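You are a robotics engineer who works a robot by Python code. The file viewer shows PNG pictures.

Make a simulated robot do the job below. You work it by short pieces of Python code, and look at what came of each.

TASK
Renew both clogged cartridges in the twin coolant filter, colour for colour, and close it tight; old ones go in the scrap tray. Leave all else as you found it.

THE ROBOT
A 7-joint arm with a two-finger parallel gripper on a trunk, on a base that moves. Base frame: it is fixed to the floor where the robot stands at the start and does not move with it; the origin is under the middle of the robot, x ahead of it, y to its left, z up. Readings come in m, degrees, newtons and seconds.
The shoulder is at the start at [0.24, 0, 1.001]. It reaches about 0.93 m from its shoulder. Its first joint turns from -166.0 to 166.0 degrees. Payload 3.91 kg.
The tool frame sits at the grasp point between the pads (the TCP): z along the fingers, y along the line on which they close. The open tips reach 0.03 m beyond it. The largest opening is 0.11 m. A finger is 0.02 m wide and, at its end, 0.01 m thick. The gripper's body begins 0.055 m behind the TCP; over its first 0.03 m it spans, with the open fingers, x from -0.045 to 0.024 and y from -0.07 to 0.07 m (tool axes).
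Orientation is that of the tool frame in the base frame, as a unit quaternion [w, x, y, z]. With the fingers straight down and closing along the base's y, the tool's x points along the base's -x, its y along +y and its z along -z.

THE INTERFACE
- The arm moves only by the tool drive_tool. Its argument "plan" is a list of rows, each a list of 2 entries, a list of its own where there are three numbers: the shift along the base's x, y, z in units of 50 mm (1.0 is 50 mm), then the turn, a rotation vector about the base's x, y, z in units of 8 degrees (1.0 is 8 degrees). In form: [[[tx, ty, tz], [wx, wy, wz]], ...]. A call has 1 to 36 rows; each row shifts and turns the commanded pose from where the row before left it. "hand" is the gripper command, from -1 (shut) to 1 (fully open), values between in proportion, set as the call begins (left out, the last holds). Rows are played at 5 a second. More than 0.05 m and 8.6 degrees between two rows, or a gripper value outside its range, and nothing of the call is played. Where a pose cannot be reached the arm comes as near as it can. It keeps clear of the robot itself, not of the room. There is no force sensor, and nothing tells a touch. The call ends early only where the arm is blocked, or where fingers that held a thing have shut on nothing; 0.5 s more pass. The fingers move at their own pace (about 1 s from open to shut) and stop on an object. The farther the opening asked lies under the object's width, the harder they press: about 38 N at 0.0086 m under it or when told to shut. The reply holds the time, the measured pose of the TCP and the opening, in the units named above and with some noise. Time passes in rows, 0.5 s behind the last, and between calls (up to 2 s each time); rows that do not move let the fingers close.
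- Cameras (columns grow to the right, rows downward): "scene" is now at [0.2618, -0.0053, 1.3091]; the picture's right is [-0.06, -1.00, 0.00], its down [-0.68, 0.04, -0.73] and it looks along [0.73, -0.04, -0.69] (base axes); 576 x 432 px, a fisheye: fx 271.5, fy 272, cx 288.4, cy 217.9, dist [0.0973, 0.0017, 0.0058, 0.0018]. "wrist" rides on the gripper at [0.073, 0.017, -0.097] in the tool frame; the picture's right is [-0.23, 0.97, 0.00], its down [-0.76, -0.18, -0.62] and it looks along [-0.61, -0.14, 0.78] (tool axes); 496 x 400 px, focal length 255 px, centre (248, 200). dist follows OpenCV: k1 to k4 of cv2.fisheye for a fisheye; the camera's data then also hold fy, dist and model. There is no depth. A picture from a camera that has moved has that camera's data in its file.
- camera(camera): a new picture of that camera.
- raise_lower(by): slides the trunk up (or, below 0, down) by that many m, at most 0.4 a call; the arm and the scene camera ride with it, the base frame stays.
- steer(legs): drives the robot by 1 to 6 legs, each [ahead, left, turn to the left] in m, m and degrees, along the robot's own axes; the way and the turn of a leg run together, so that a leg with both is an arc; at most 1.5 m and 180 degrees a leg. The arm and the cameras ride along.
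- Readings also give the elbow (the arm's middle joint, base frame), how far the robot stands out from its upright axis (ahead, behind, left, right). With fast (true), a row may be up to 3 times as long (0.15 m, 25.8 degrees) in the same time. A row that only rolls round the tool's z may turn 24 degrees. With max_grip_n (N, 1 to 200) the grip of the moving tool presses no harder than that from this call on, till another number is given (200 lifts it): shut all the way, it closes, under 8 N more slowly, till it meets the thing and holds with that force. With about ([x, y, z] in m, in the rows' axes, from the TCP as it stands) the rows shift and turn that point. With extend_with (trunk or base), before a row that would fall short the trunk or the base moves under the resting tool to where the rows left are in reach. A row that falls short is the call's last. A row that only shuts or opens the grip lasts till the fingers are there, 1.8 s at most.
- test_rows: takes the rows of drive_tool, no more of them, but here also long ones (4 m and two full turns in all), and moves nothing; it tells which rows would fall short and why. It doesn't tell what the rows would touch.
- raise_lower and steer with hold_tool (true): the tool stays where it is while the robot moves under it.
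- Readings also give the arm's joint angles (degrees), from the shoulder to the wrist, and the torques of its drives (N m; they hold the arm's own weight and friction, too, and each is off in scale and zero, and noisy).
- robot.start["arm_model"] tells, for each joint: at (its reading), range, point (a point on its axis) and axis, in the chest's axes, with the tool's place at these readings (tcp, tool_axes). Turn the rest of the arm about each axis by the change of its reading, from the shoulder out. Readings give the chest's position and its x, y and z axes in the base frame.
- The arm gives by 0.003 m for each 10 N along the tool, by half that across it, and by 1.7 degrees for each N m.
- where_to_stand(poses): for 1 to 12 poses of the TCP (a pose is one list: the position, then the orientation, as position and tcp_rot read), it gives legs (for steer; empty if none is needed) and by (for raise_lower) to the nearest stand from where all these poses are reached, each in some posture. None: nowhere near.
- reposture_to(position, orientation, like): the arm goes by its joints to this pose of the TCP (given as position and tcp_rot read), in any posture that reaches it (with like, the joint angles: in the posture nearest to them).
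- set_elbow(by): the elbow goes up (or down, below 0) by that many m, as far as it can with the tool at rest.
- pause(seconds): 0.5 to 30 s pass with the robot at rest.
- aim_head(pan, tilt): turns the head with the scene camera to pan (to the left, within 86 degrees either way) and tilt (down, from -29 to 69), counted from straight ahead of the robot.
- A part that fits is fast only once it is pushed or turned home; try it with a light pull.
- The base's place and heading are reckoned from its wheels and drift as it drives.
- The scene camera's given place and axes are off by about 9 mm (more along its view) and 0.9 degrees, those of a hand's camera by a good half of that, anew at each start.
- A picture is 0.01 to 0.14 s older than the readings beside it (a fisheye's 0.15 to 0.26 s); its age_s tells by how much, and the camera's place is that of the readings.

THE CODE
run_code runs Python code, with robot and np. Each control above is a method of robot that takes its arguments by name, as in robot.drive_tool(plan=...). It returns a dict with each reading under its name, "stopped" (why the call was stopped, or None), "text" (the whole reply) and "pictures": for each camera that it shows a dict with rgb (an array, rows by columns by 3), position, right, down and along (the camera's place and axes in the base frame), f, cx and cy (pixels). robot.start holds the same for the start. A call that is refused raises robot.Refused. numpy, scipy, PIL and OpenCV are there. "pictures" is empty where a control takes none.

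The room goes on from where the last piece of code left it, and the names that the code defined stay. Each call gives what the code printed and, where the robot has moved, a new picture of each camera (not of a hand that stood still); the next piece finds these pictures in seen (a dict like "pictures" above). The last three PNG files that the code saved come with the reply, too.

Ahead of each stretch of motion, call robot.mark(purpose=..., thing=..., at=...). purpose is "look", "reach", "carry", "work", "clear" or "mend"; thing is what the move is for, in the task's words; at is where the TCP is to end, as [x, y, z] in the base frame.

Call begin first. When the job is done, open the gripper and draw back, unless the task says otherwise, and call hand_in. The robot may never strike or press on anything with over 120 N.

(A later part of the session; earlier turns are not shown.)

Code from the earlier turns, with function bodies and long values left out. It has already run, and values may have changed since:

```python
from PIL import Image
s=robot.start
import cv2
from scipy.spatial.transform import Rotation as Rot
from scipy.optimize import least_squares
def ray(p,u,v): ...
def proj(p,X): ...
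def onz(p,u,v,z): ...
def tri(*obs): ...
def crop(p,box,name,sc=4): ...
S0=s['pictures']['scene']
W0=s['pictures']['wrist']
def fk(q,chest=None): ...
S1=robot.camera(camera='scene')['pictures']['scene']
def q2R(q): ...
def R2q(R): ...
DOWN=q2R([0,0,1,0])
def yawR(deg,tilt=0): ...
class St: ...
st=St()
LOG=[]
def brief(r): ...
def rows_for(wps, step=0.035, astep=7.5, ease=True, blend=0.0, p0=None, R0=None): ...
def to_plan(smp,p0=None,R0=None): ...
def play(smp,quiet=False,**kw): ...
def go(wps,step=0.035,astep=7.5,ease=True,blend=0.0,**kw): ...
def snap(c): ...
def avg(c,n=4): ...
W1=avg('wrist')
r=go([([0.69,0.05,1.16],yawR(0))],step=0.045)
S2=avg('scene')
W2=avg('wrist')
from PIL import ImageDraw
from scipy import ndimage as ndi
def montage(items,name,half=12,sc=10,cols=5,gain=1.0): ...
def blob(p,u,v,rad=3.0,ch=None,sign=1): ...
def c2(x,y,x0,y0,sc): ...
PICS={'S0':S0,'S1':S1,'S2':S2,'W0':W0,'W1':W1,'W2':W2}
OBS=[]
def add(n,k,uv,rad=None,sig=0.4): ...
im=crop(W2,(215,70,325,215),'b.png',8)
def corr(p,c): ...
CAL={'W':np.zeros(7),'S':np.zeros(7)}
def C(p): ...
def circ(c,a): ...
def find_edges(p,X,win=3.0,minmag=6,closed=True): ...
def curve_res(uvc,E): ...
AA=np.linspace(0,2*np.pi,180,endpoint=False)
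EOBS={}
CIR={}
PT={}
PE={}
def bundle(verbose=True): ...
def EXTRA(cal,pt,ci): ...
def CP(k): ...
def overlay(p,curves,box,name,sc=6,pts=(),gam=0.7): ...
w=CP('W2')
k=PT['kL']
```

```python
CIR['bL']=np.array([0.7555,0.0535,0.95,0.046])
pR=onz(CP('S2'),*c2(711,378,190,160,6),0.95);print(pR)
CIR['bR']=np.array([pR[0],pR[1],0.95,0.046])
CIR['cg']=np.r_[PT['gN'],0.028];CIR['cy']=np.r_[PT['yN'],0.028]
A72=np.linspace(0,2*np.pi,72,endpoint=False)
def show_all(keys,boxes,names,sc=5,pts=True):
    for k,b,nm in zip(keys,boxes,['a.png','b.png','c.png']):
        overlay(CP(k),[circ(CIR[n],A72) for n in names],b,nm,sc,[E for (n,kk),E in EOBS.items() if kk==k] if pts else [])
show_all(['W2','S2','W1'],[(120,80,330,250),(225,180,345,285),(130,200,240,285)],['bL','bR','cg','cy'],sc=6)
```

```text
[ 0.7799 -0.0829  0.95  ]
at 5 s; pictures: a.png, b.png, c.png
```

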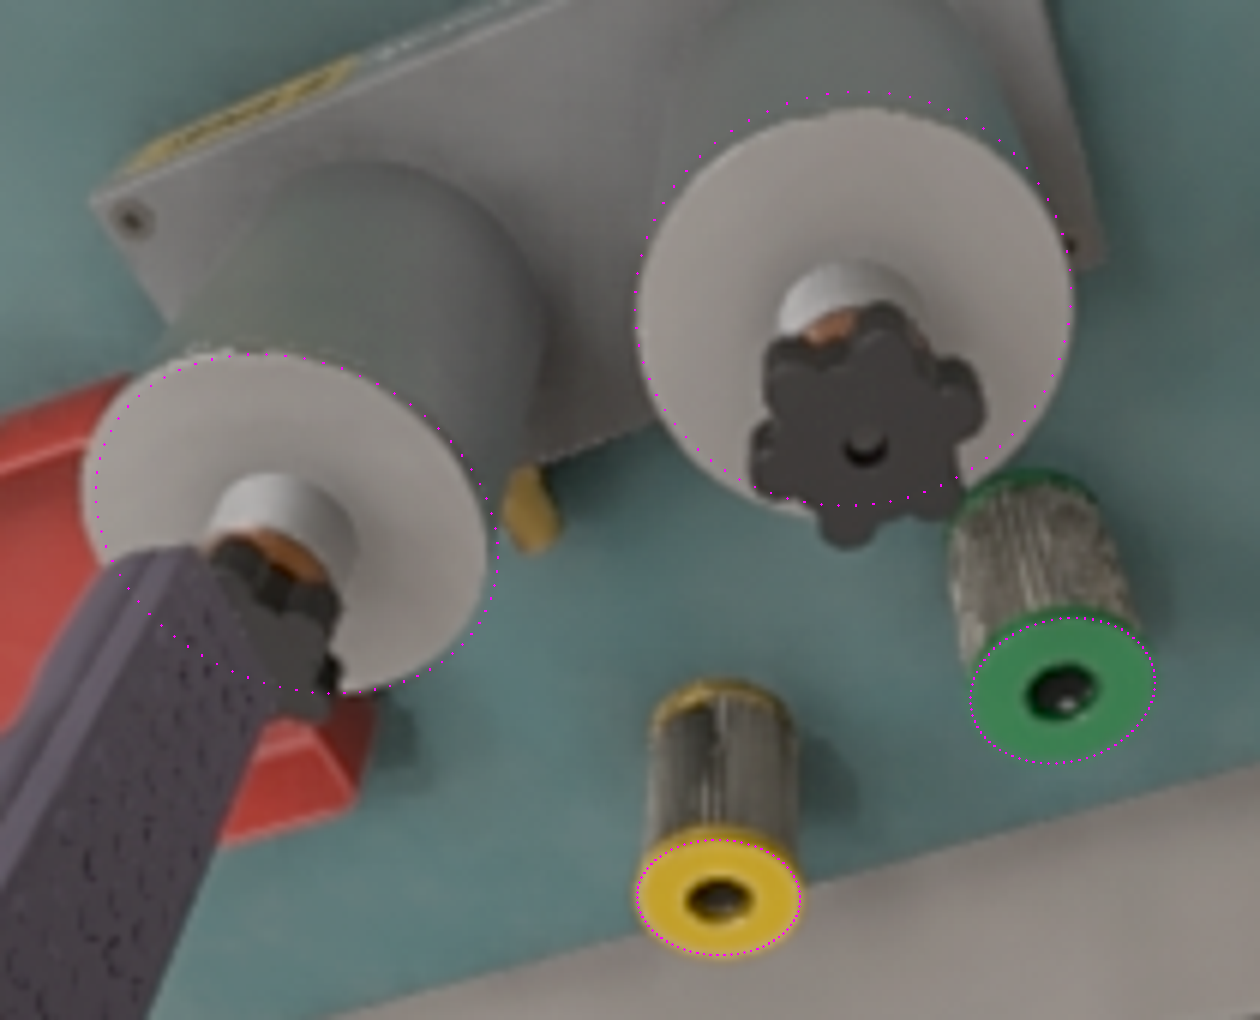

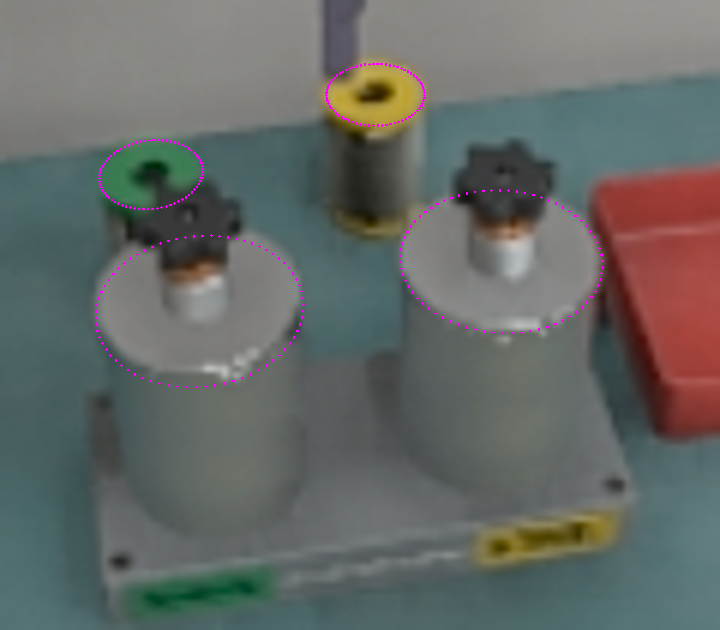

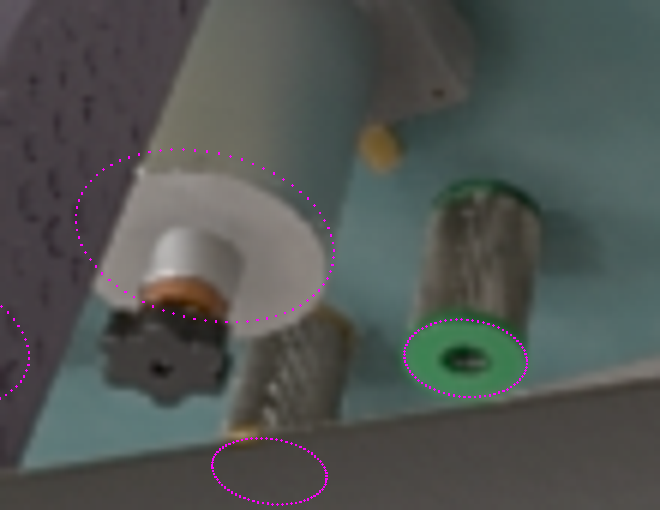

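```python
CIR['bL']=np.array([0.7555,0.0535,0.958,0.045]);CIR['bR']=np.array([0.775,-0.085,0.958,0.045])
def addE(n,k,arcs,win=2.5,minmag=6,da=5):
    E=[]
    for a0,a1 in arcs:
        a=np.radians(np.arange(a0,a1+0.1,da))
        E.append(find_edges(CP(k),circ(CIR[n],a),win,minmag,closed=False)[0])
    EOBS[(n,k)]=np.concatenate(E)
for it in range(2):
    addE('bL','W2',[(45,320)]);addE('bR','W2',[(20,270)])
    addE('bL','W1',[(-10,160)]);addE('bL','S2',[(50,170),(240,320)]);addE('bR','S2',[(30,150),(240,315)])
    addE('cg','W2',[(-80,80)]);addE('cy','W2',[(-90,70)]);addE('cg','S2',[(-80,90)]);addE('cy','S2',[(-90,0)]);addE('cg','W1',[(-110,-40),(20,70)])
    bundle(it==1)
show_all(['W2','S2','W1'],[(120,80,330,250),(225,180,345,285),(130,200,240,285)],['bL','bR','cg','cy'],sc=6)
```

```text
edge bL W2 55 mean -0.01 sd 0.25
  edge bR W2 51 mean -0.02 sd 0.24
  edge bL W1 34 mean 0.06 sd 0.19
  edge bL S2 42 mean 0.01 sd 0.18
  edge bR S2 41 mean -0.07 sd 0.35
  edge cg W2 33 mean 0.13 sd 0.20
  edge cy W2 33 mean -0.07 sd 0.10
  edge cg S2 34 mean -0.25 sd 0.80
  edge cy S2 16 mean 0.09 sd 0.15
  edge cg W1 23 mean -0.24 sd 0.75
cost 66.21199524711989
W [-0.0008  0.0007  0.001  -0.0024  0.0061 -0.0005  0.002 ] sd [0.0027 0.0014 0.0036 0.0033 0.0027 0.0029 0.003 ]
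S [-0.0026  0.0014 -0.004  -0.0101 -0.004  -0.0074 -0.0007] sd [0.0032 0.0026 0.0045 0.004  0.004  0.0036 0.0029]
gN [0.9182 0.0904 0.8838] sd [0.0046 0.0034 0.0047]
kL [0.7561 0.0535 1.0043] sd [0.0033 0.003  0.0037]
sBL [0.7975 0.1126 0.837 ] sd [0.0035 0.0032 0.0033]
sFL [0.6985 0.0983 0.837 ] sd [0.0033 0.0031 0.0033]
sFR [ 0.7324 -0.14    0.8369] sd [0.0034 0.0034 0.0033]
yN [ 0.986  -0.035   0.8789] sd [0.0083 0.0038 0.0077]
bL [0.7553 0.0536 0.9568 0.0451] sd [0.0031 0.003  0.0031 0.0002]
bR [ 0.7746 -0.0816  0.9568  0.0452] sd [0.0032 0.0031 0.0031 0.0002]
cg [0.9151 0.0908 0.8881 0.0276] sd [0.0036 0.0033 0.0036 0.0004]
cy [ 0.978  -0.0324  0.8881  0.0278] sd [0.0039 0.0035 0.0036 0.0005]
at 5 s; pictures: a.png, b.png, c.png
```

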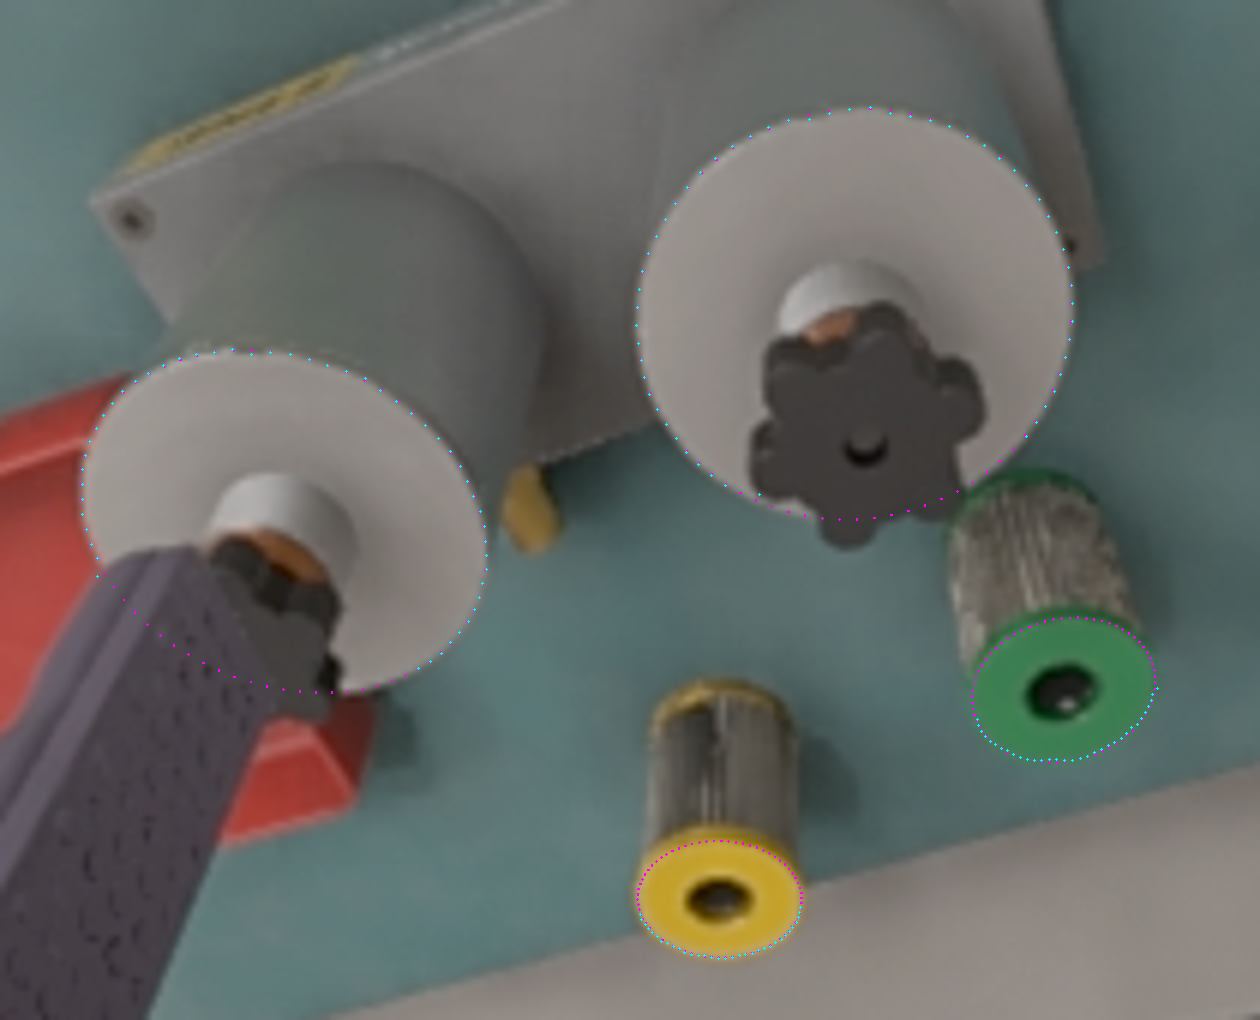

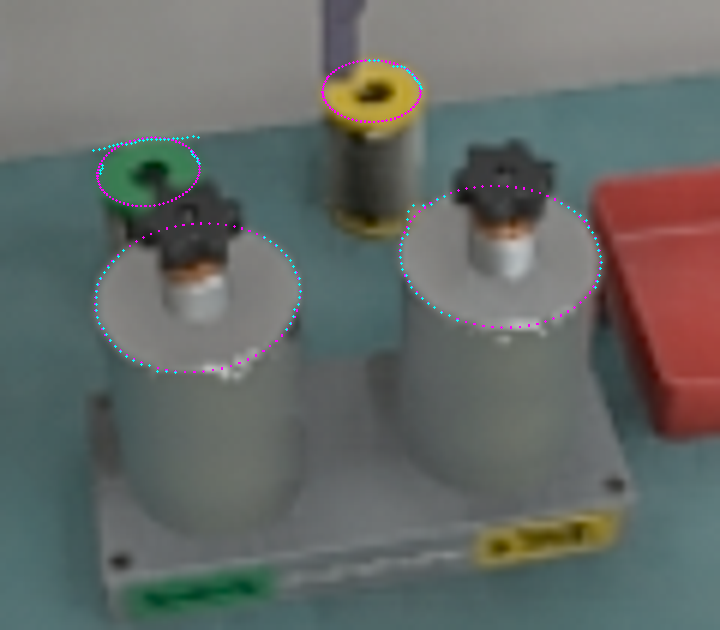

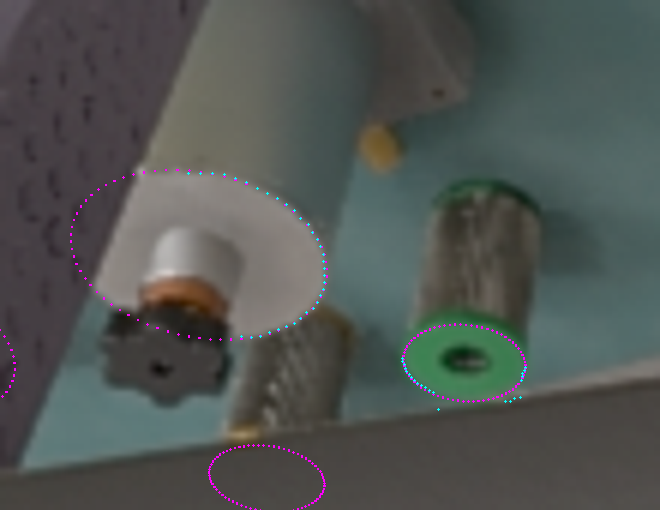

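```python
for k in [('cg','S2'),('cg','W1'),('cy','S2')]: EOBS.pop(k)
def EXTRA(cal,pt,ci):
    o=[(pt['sFL'][2]-pt['sFR'][2])/0.0003,(pt['sFL'][2]-pt['sBL'][2])/0.0003]
    o+=list((ci['bL'][2:]-ci['bR'][2:])/0.0002)+list((ci['cg'][2:]-ci['cy'][2:])/0.0005)
    o+=list((ci['cg'][:3]-pt['gN'])/0.0003)+list((ci['cy'][:3]-pt['yN'])/0.0003)
    return o
bundle()
def rect(p,c,z,half=0.05,n=700,gam=0.6,rings=(),name=None):
    # top view: image up = +x, left = +y
    g=np.linspace(half,-half,n);Y,X=np.meshgrid(g,g)
    uv=proj(p,np.stack([X.ravel()+c[0],Y.ravel()+c[1],np.full(X.size,z)],1)).astype(np.float32)
    im=cv2.remap(p['rgb'],uv[:,0].reshape(n,n),uv[:,1].reshape(n,n),cv2.INTER_CUBIC)
    im=Image.fromarray((255*(im/255.)**gam).astype(np.uint8));d=ImageDraw.Draw(im)
    for r_ in rings:
        q=r_/half*n/2
        for a in np.radians(np.arange(0,360,5)):
            x=n/2-q*np.sin(a);y=n/2-q*np.cos(a);e=2 if abs(np.degrees(a)%30)<1e-3 or abs(np.degrees(a)%30-30)<1e-3 else 0.8
            d.ellipse([x-e,y-e,x+e,y+e],fill=(255,0,255))
    d.line([(n/2-6,n/2),(n/2+6,n/2)],fill=(0,255,255));d.line([(n/2,n/2-6),(n/2,n/2+6)],fill=(0,255,255))
    if name: im.save(name)
    return im
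def hcat(ims,name):
    out=Image.new('RGB',(sum(i.width for i in ims),max(i.height for i in ims)));x=0
    for i in ims: out.paste(i,(x,0));x+=i.width
    out.save(name)
L=CIR['bL'][:2];Rr=CIR['bR'][:2]
hcat([rect(CP('W2'),L,1.005,0.035,500,rings=(0.022,0.017,0.004)),rect(CP('S2'),L,1.005,0.035,500,rings=(0.022,)),rect(CP('S2'),Rr,1.005,0.035,500,rings=(0.022,))],'a.png')
def stack(c): return [circ([c[0],c[1],z,r_],A72) for z,r_ in ((0.957,0.014),(0.977,0.014),(0.983,0.012),(0.837,0.045))]
hcat([overlay(CP('W1'),stack(L),(140,228,182,275),None,14),overlay(CP('S0'),stack(Rr),(300,142,330,185),None,14),overlay(CP('S2'),stack(L),(243,204,273,240),None,14)],'b.png')
overlay(CP('W2'),stack(L)+stack(Rr)+[circ([CIR[n][0],CIR[n][1],0.80,0.028],A72) for n in ('cg','cy')],(130,60,330,250),'c.png',6)
```

```text
edge bL W2 55 mean 0.03 sd 0.24
  edge bR W2 51 mean -0.01 sd 0.24
  edge bL W1 34 mean -0.01 sd 0.19
  edge bL S2 42 mean 0.01 sd 0.17
  edge bR S2 41 mean -0.06 sd 0.36
  edge cg W2 33 mean 0.02 sd 0.17
  edge cy W2 33 mean -0.02 sd 0.10
cost 18.759949668641102
W [-0.0001  0.0007  0.0008 -0.0031  0.0042 -0.0004  0.001 ] sd [0.0027 0.0027 0.0037 0.0034 0.0031 0.0029 0.0029]
S [-0.0007  0.0018 -0.0042 -0.0086 -0.0066 -0.0046 -0.0004] sd [0.0035 0.0035 0.0045 0.0049 0.005  0.0037 0.0029]
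gN [0.9165 0.0903 0.8854] sd [0.0045 0.0033 0.0049]
kL [0.7554 0.0536 1.0057] sd [0.0037 0.003  0.0042]
sBL [0.797  0.1124 0.8387] sd [0.0039 0.0032 0.0038]
sFL [0.6981 0.0982 0.8387] sd [0.0036 0.0031 0.0038]
sFR [ 0.7316 -0.1397  0.8387] sd [0.0038 0.0034 0.0039]
yN [ 0.9805 -0.034   0.8853] sd [0.005  0.0036 0.0049]
bL [0.7548 0.0536 0.9582 0.045 ] sd [0.0035 0.003  0.0037 0.0002]
bR [ 0.7737 -0.0813  0.9582  0.0451] sd [0.0036 0.0031 0.0037 0.0002]
cg [0.9164 0.0903 0.8854 0.0281] sd [0.0045 0.0033 0.0049 0.0005]
cy [ 0.9805 -0.034   0.8854  0.0283] sd [0.005  0.0035 0.0049 0.0005]
at 5 s; pictures: a.png, b.png, c.png
```

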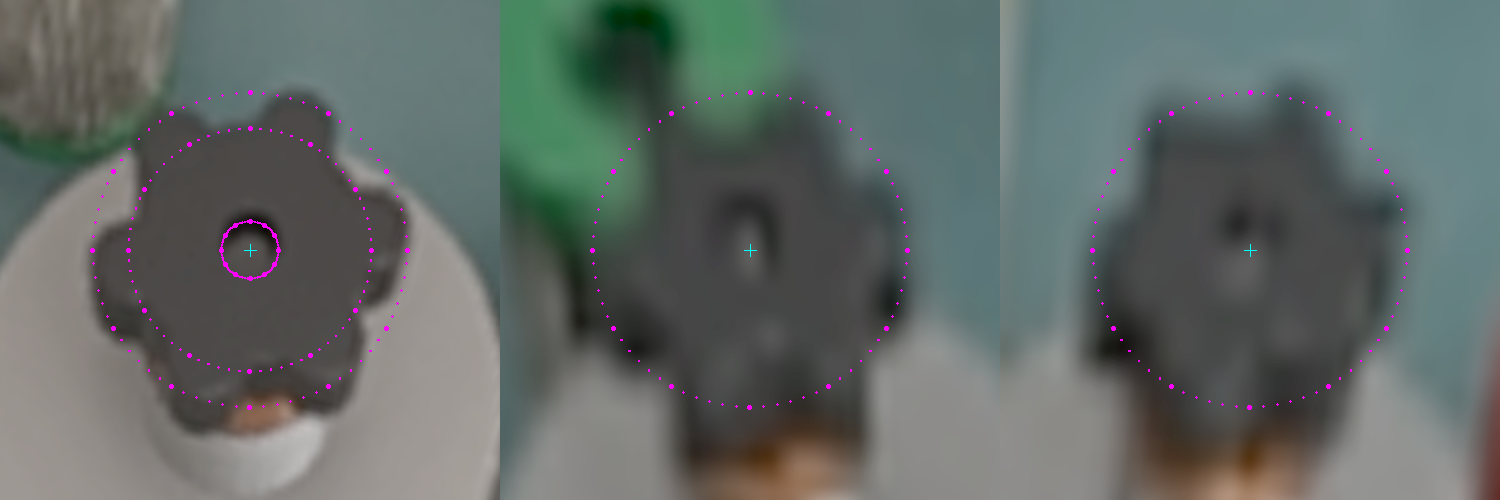

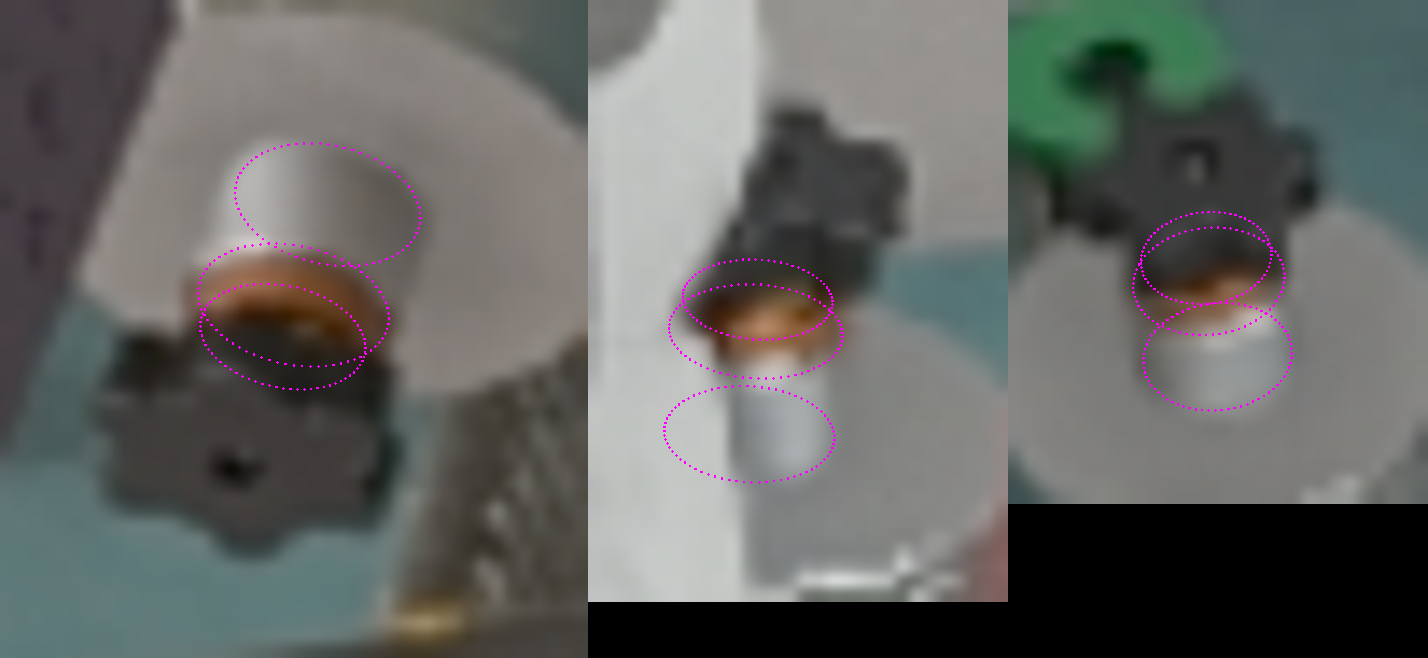

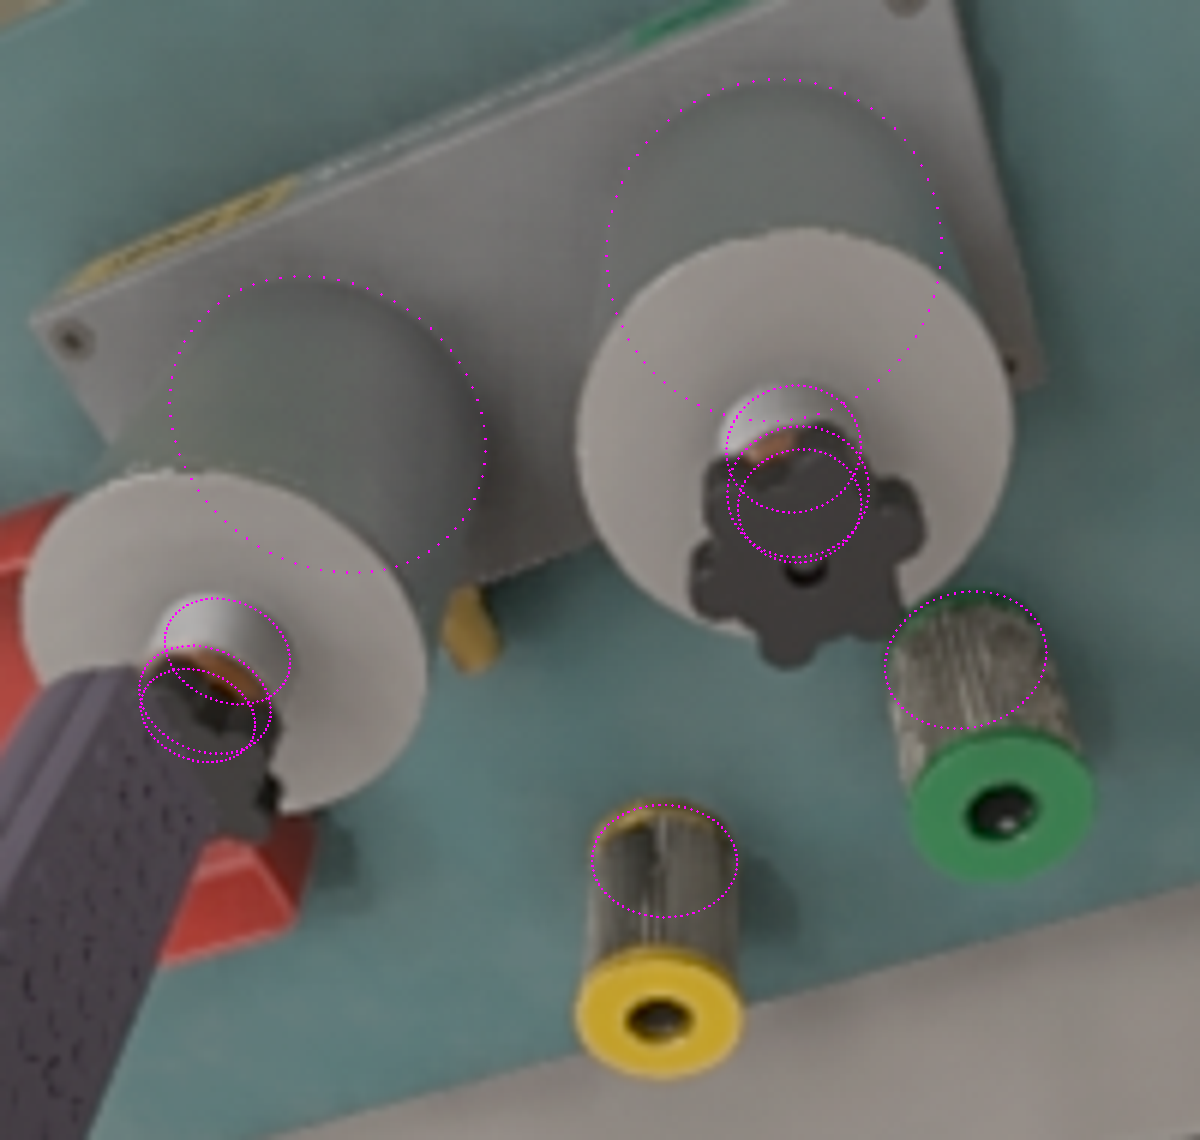

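```python
def H(w): return float(np.clip(2*w/0.11-1,-1,1))
st.yaw=0.0
def path(wps,step=0.04,astep=8.3,blend=0.0,ease=True):
    # wps: list of (x,y,z,yaw); yaw is unwrapped
    out=[];p=st.p.copy();y=st.yaw
    for w in wps:
        p1=np.array(w[:3],float);y1=w[3] if len(w)>3 else y
        n=int(abs(y1-y)//170)+1
        for i in range(1,n+1): out.append((p+(p1-p)*i/n,yawR(y+(y1-y)*i/n)))
        p,y=p1,y1
    return rows_for(out,step,astep,ease,blend),y
def myaw(r):
    e=(q2R(r['tcp_rot'])*DOWN.inv()).as_euler('ZYX',degrees=True)[0]
    return st.yaw+(e-st.yaw+180)%360-180
def mv(wps,step=0.04,astep=8.3,blend=0.0,ease=True,**kw):
    smp,y=path(wps,step,astep,blend,ease)
    r=play(smp,**kw);st.yaw=y
    if r['stopped']: st.yaw=myaw(r)
    return r
def test(wps):
    plan=[];p=st.p.copy();y=st.yaw
    for w in wps:
        p1=np.array(w[:3],float);y1=w[3] if len(w)>3 else y;n=int(abs(y1-y)//120)+1
        plan+=[[[float(x) for x in (p1-p)/n/0.05],[0,0,float((y1-y)/n/8)]]]*n;p,y=p1,y1
    print(robot.test_rows(plan=plan)['text'])
test([(L[0],L[1],1.06,-259),(L[0],L[1],1.019,-259),(L[0],L[1],1.022,41)])
robot.mark(purpose="reach",thing="star knob of the left filter bowl",at=[L[0],L[1],1.019])
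r=mv([(L[0],L[1],1.06,-259)],hand=H(0.07))
PICS['W3']=avg('wrist');PICS['S3']=avg('scene')
overlay(CP('W3'),[circ(CIR[n],A72) for n in CIR]+[circ([L[0],L[1],1.0057,0.023],A72)],(0,0,496,300),'a.png',3)
crop(PICS['S3'],(190,130,360,300),'b.png',6)
```

```text
every row is in reach
t 11.8 pos [0.7542, 0.054, 1.0617] ypr [100.9  -0.2   0.1] grip 0.0701 stopped None
  q [44.1, 110.4, -92.5, 97.5, -69.8, 85.1, 131.3] tau [0.05, 16.88, 8.86, -3.28, -0.12, 0.12, 0.1] elbow [0.5067, -0.2098, 1.2856] chest z 1.1606
  cmd [0.7548 0.0536 1.06  ]
at 12 s; pictures: scene, wrist, a.png, b.png
```

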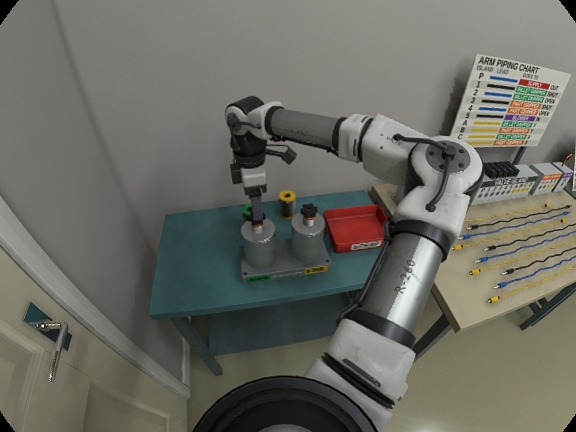

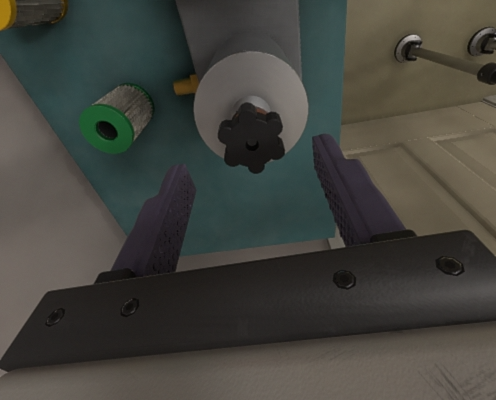

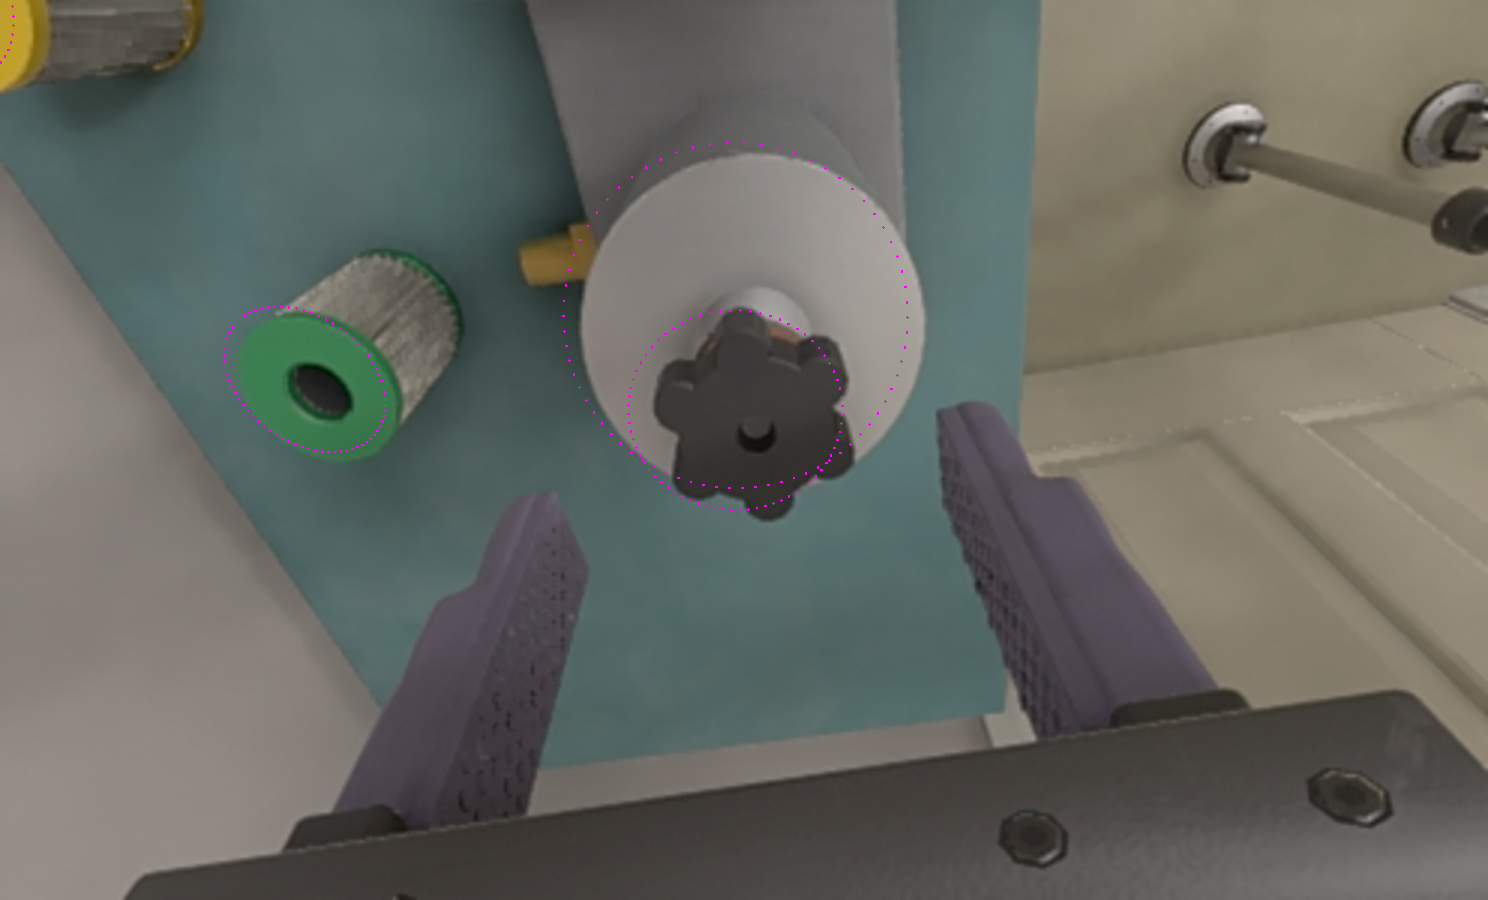

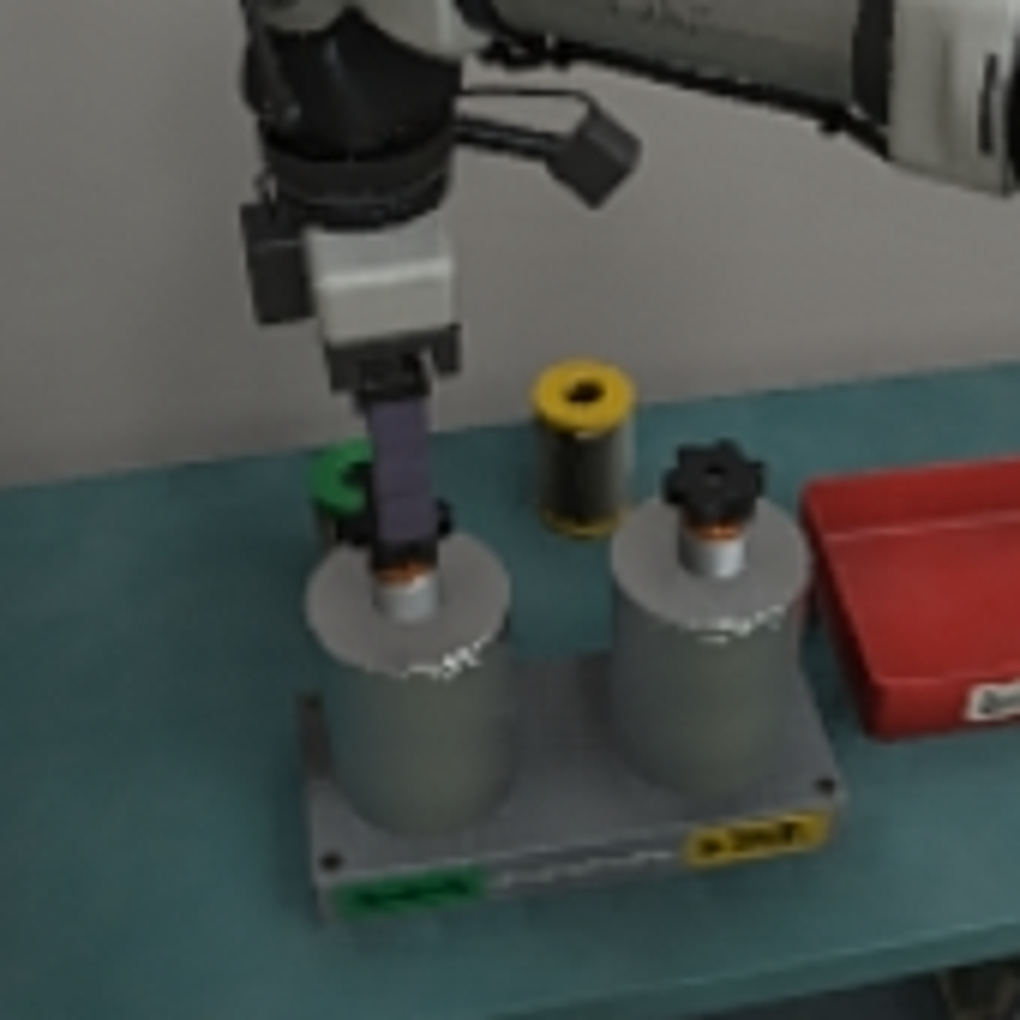

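```python
add('kL','W3',c2(756,432,0,0,3),None,0.6);add('gN','W3',c2(321,392,0,0,3),None,0.6)
bundle(False)
for it in range(2):
    addE('bL','W3',[(150,410)]);addE('cg','W3',[(-20,140)])
    bundle(it==1)
def toolcam(p):
    q=C(p);R=q2R(p['rot']).as_matrix();t=np.array(p['tcp']);q=dict(q)
    q['position']=R.T@(q['position']-t)
    for k in ('right','down','along'): q[k]=R.T@q[k]
    return q
def fing(w):
    o=[]
    for sg in (-1,1):
        for x in (-0.01,0.01): o.append(np.linspace([x,sg*w/2,-0.03],[x,sg*w/2,0.03],20))
        o.append(np.linspace([-0.01,sg*w/2,0.03],[0.01,sg*w/2,0.03],10))
        o.append(np.linspace([0.01,sg*w/2,0.03],[0.01,sg*(w/2+0.01),0.03],6))
    return o
overlay(toolcam(PICS['W3']),fing(0.07),(110,100,420,290),'a.png',4,gam=0.5)
overlay(CP('W3'),[circ(CIR[n],A72) for n in CIR]+[circ([*PT['kL'],0.023],A72),circ([*PT['kL'],0.0043],A72)],(60,30,330,190),'b.png',5)
print(toolcam(PICS['W3'])['position'],toolcam(PICS['W2'])['position'])
rect(CP('W3'),CIR['bL'][:2],PT['kL'][2],0.035,600,rings=(0.023,0.017,0.004),name='c.png')
```

```text
edge bL W2 55 mean 0.04 sd 0.24
  edge bR W2 51 mean -0.00 sd 0.24
  edge bL W1 34 mean -0.03 sd 0.19
  edge bL S2 42 mean 0.01 sd 0.17
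  edge bR S2 41 mean -0.07 sd 0.36
  edge cg W2 33 mean 0.03 sd 0.17
  edge cy W2 33 mean -0.03 sd 0.10
  edge bL W3 53 mean -0.01 sd 0.19
  edge cg W3 33 mean -0.01 sd 0.19
cost 24.575904149879282
W [-0.0019 -0.0007 -0.0015 -0.0046  0.0058  0.0009 -0.0005] sd [0.0008 0.0021 0.0027 0.0023 0.0022 0.0024 0.0027]
S [ 0.0003  0.003  -0.0063 -0.0075 -0.0076 -0.0042 -0.0007] sd [0.0031 0.0034 0.0039 0.0045 0.0044 0.0036 0.0029]
gN [0.9121 0.09   0.8897] sd [0.0014 0.001  0.004 ]
kL [0.7518 0.0533 1.0086] sd [0.0007 0.0008 0.0034]
sBL [0.7943 0.1121 0.8409] sd [0.0012 0.001  0.0036]
sFL [0.6953 0.0979 0.8409] sd [0.0009 0.0008 0.0036]
sFR [ 0.7287 -0.1395  0.8408] sd [0.0013 0.0014 0.0036]
yN [ 0.9757 -0.0337  0.8897] sd [0.0021 0.0013 0.004 ]
bL [0.7517 0.0532 0.9604 0.0449] sd [0.0007 0.0007 0.0034 0.0002]
bR [ 0.7706 -0.0814  0.9605  0.045 ] sd [0.001  0.001  0.0034 0.0002]
cg [0.9122 0.09   0.8898 0.0278] sd [0.0014 0.001  0.004  0.0003]
cy [ 0.9757 -0.0337  0.8898  0.028 ] sd [0.0021 0.0012 0.004  0.0005]
[ 0.0738  0.0159 -0.0983] [ 0.0746  0.0149 -0.0963]
at 12 s; pictures: a.png, b.png, c.png
```

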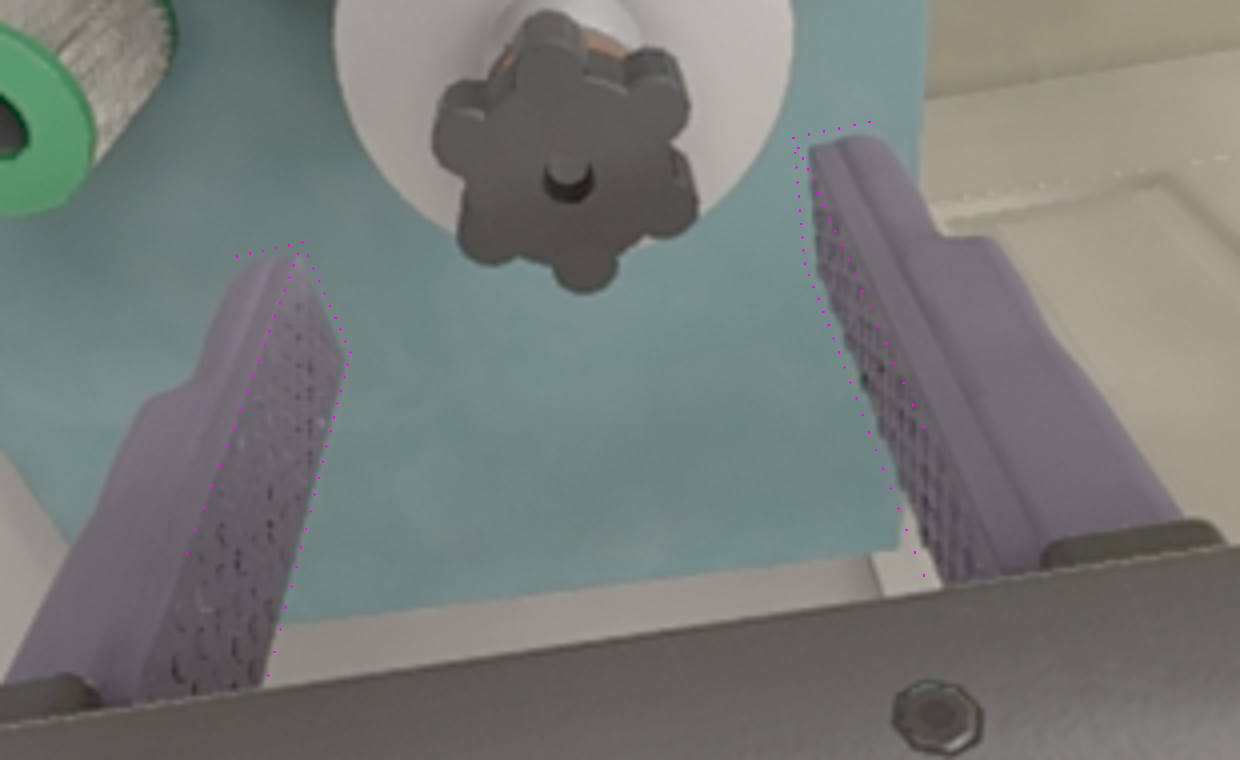

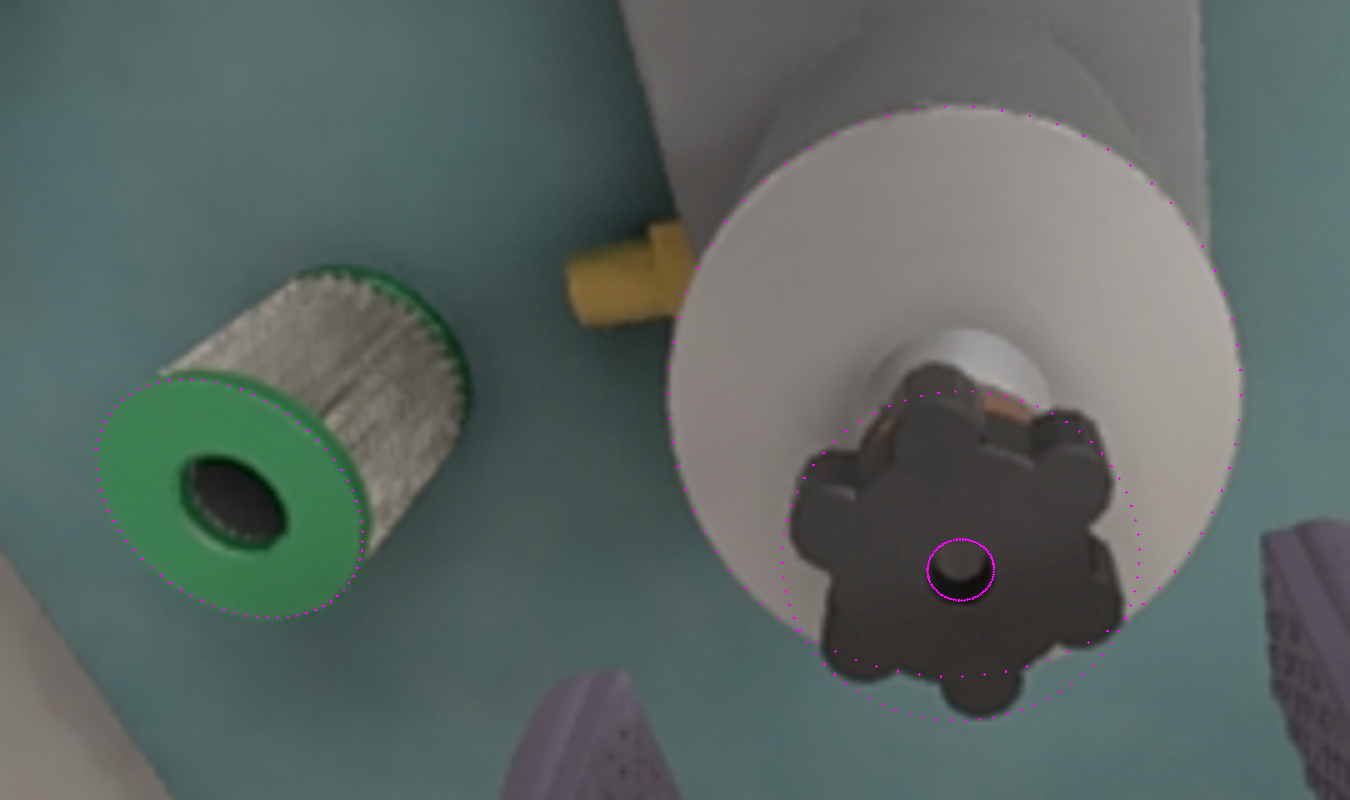

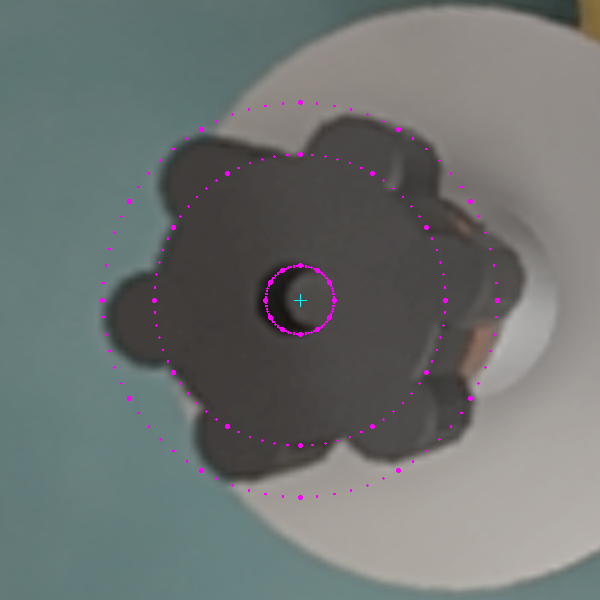

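```python
for i in range(4):
    rr=robot.camera(camera='wrist');p=rr['pictures']['wrist'];print(p['position'],p['along'],p['right'],[k for k in rr if k!='pictures'])
for k in ('W1','W2','W3'):
    p=PICS[k];Rm=p['cmd'][1].as_matrix()
    print(k,Rm.T@(p['position']-p['cmd'][0]),Rm.T@(p['position']-p['tcp']),Rm.T@p['along'],Rm.T@p['right'])
Rm=DOWN.as_matrix();print(Rm.T@(W0['position']-s['position']),Rm.T@W0['along'],Rm.T@W0['right'])
for r_ in LOG: print(r_['position'],fk(r_['joint angles'],r_['chest position'])[0],r_['chest position'],r_['robot x, y, heading'])
```

```text
[ 0.751  -0.0202  1.1591] [ 0.0212  0.6244 -0.7808] [-0.9992  0.0397  0.0046] ['stopped', 'text', 'taken']
[ 0.751  -0.0202  1.1591] [ 0.0212  0.6244 -0.7808] [-0.9992  0.0397  0.0046] ['stopped', 'text', 'taken']
[ 0.751  -0.0202  1.1591] [ 0.0212  0.6244 -0.7808] [-0.9992  0.0397  0.0046] ['stopped', 'text', 'taken']
[ 0.751  -0.0202  1.1591] [ 0.0212  0.6244 -0.7808] [-0.9992  0.0397  0.0046] ['stopped', 'text', 'taken']
W1 [ 0.0717  0.0171 -0.0963] [ 0.0717  0.0171 -0.0963] [-0.606  -0.1432  0.7826] [-0.2286  0.9735  0.0011]
W2 [ 0.0717  0.0169 -0.0968] [ 0.0726  0.0162 -0.0958] [-0.6055 -0.1416  0.7832] [-0.2271  0.9739  0.0004]
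W3 [ 0.0717  0.0178 -0.0991] [ 0.0722  0.0173 -0.0974] [-0.6089 -0.14    0.7808] [-0.2296  0.9733 -0.0046]
[ 0.0711  0.0168 -0.0971] [-0.6059 -0.1408  0.783 ] [-0.2275  0.9737 -0.0009]
[0.6909, 0.0507, 1.161] [0.6899 0.0505 1.1597] [0.1401, 0.0001, 1.1602] [0.0008, 0.0004, -0.0]
[0.7542, 0.054, 1.0617] [0.7537 0.054  1.0606] [0.14, 0.0001, 1.1606] [0.0008, 0.0004, -0.0]
at 12 s; pictures: none, as the robot has not moved
```

```python
st.p=st.p+np.array([0,0.0005,0.001])
L=CIR['bL'][:2].copy();Rr=CIR['bR'][:2].copy()
robot.mark(purpose="reach",thing="star knob of the left filter bowl",at=[L[0],L[1],1.023])
r=mv([(L[0],L[1],1.023,-262)],step=0.015)
PICS['W4']=avg('wrist')
def grip(w=None,force=None,n=1):
    kw={'hand':-1.0 if w is None else H(w)}
    if force: kw['max_grip_n']=force
    return play([(st.p.copy(),st.R)]*n,**kw)
r=grip()
PICS['W5']=avg('wrist');PICS['S5']=avg('scene')
hcat([overlay(CP(k),[circ(CIR['bL'],A72),circ([*PT['kL'],0.023],A72),circ([*PT['kL'],0.0043],A72)],(170,80,340,270),None,4,gam=0.55) for k in('W4','W5')],'a.png')
crop(PICS['S5'],(220,170,310,260),'b.png',9)
```

```text
t 13.0 pos [0.7506, 0.0534, 1.0225] ypr [98.4 -0.1  0.1] grip 0.0701 stopped None
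  q [44.3, 107.6, -95.2, 99.8, -73.2, 82.2, 135.2] tau [0.25, 15.52, 9.15, -3.32, -0.24, -0.04, 0.11] elbow [0.5112, -0.2143, 1.2644] chest z 1.1598
  cmd [0.7517 0.0532 1.023 ]
t 14.3 pos [0.7529, 0.0535, 1.0218] ypr [98.4 -0.1 -0.1] grip 0.0404 stopped None
  q [44.3, 107.6, -95.1, 99.7, -73.4, 82.1, 135.2] tau [-0.96, 16.02, 8.17, -1.92, 0.9, 1.23, 0.12] elbow [0.5112, -0.2143, 1.2644] chest z 1.1597
  cmd [0.7517 0.0532 1.023 ]
at 14 s; pictures: scene, wrist, a.png, b.png
```

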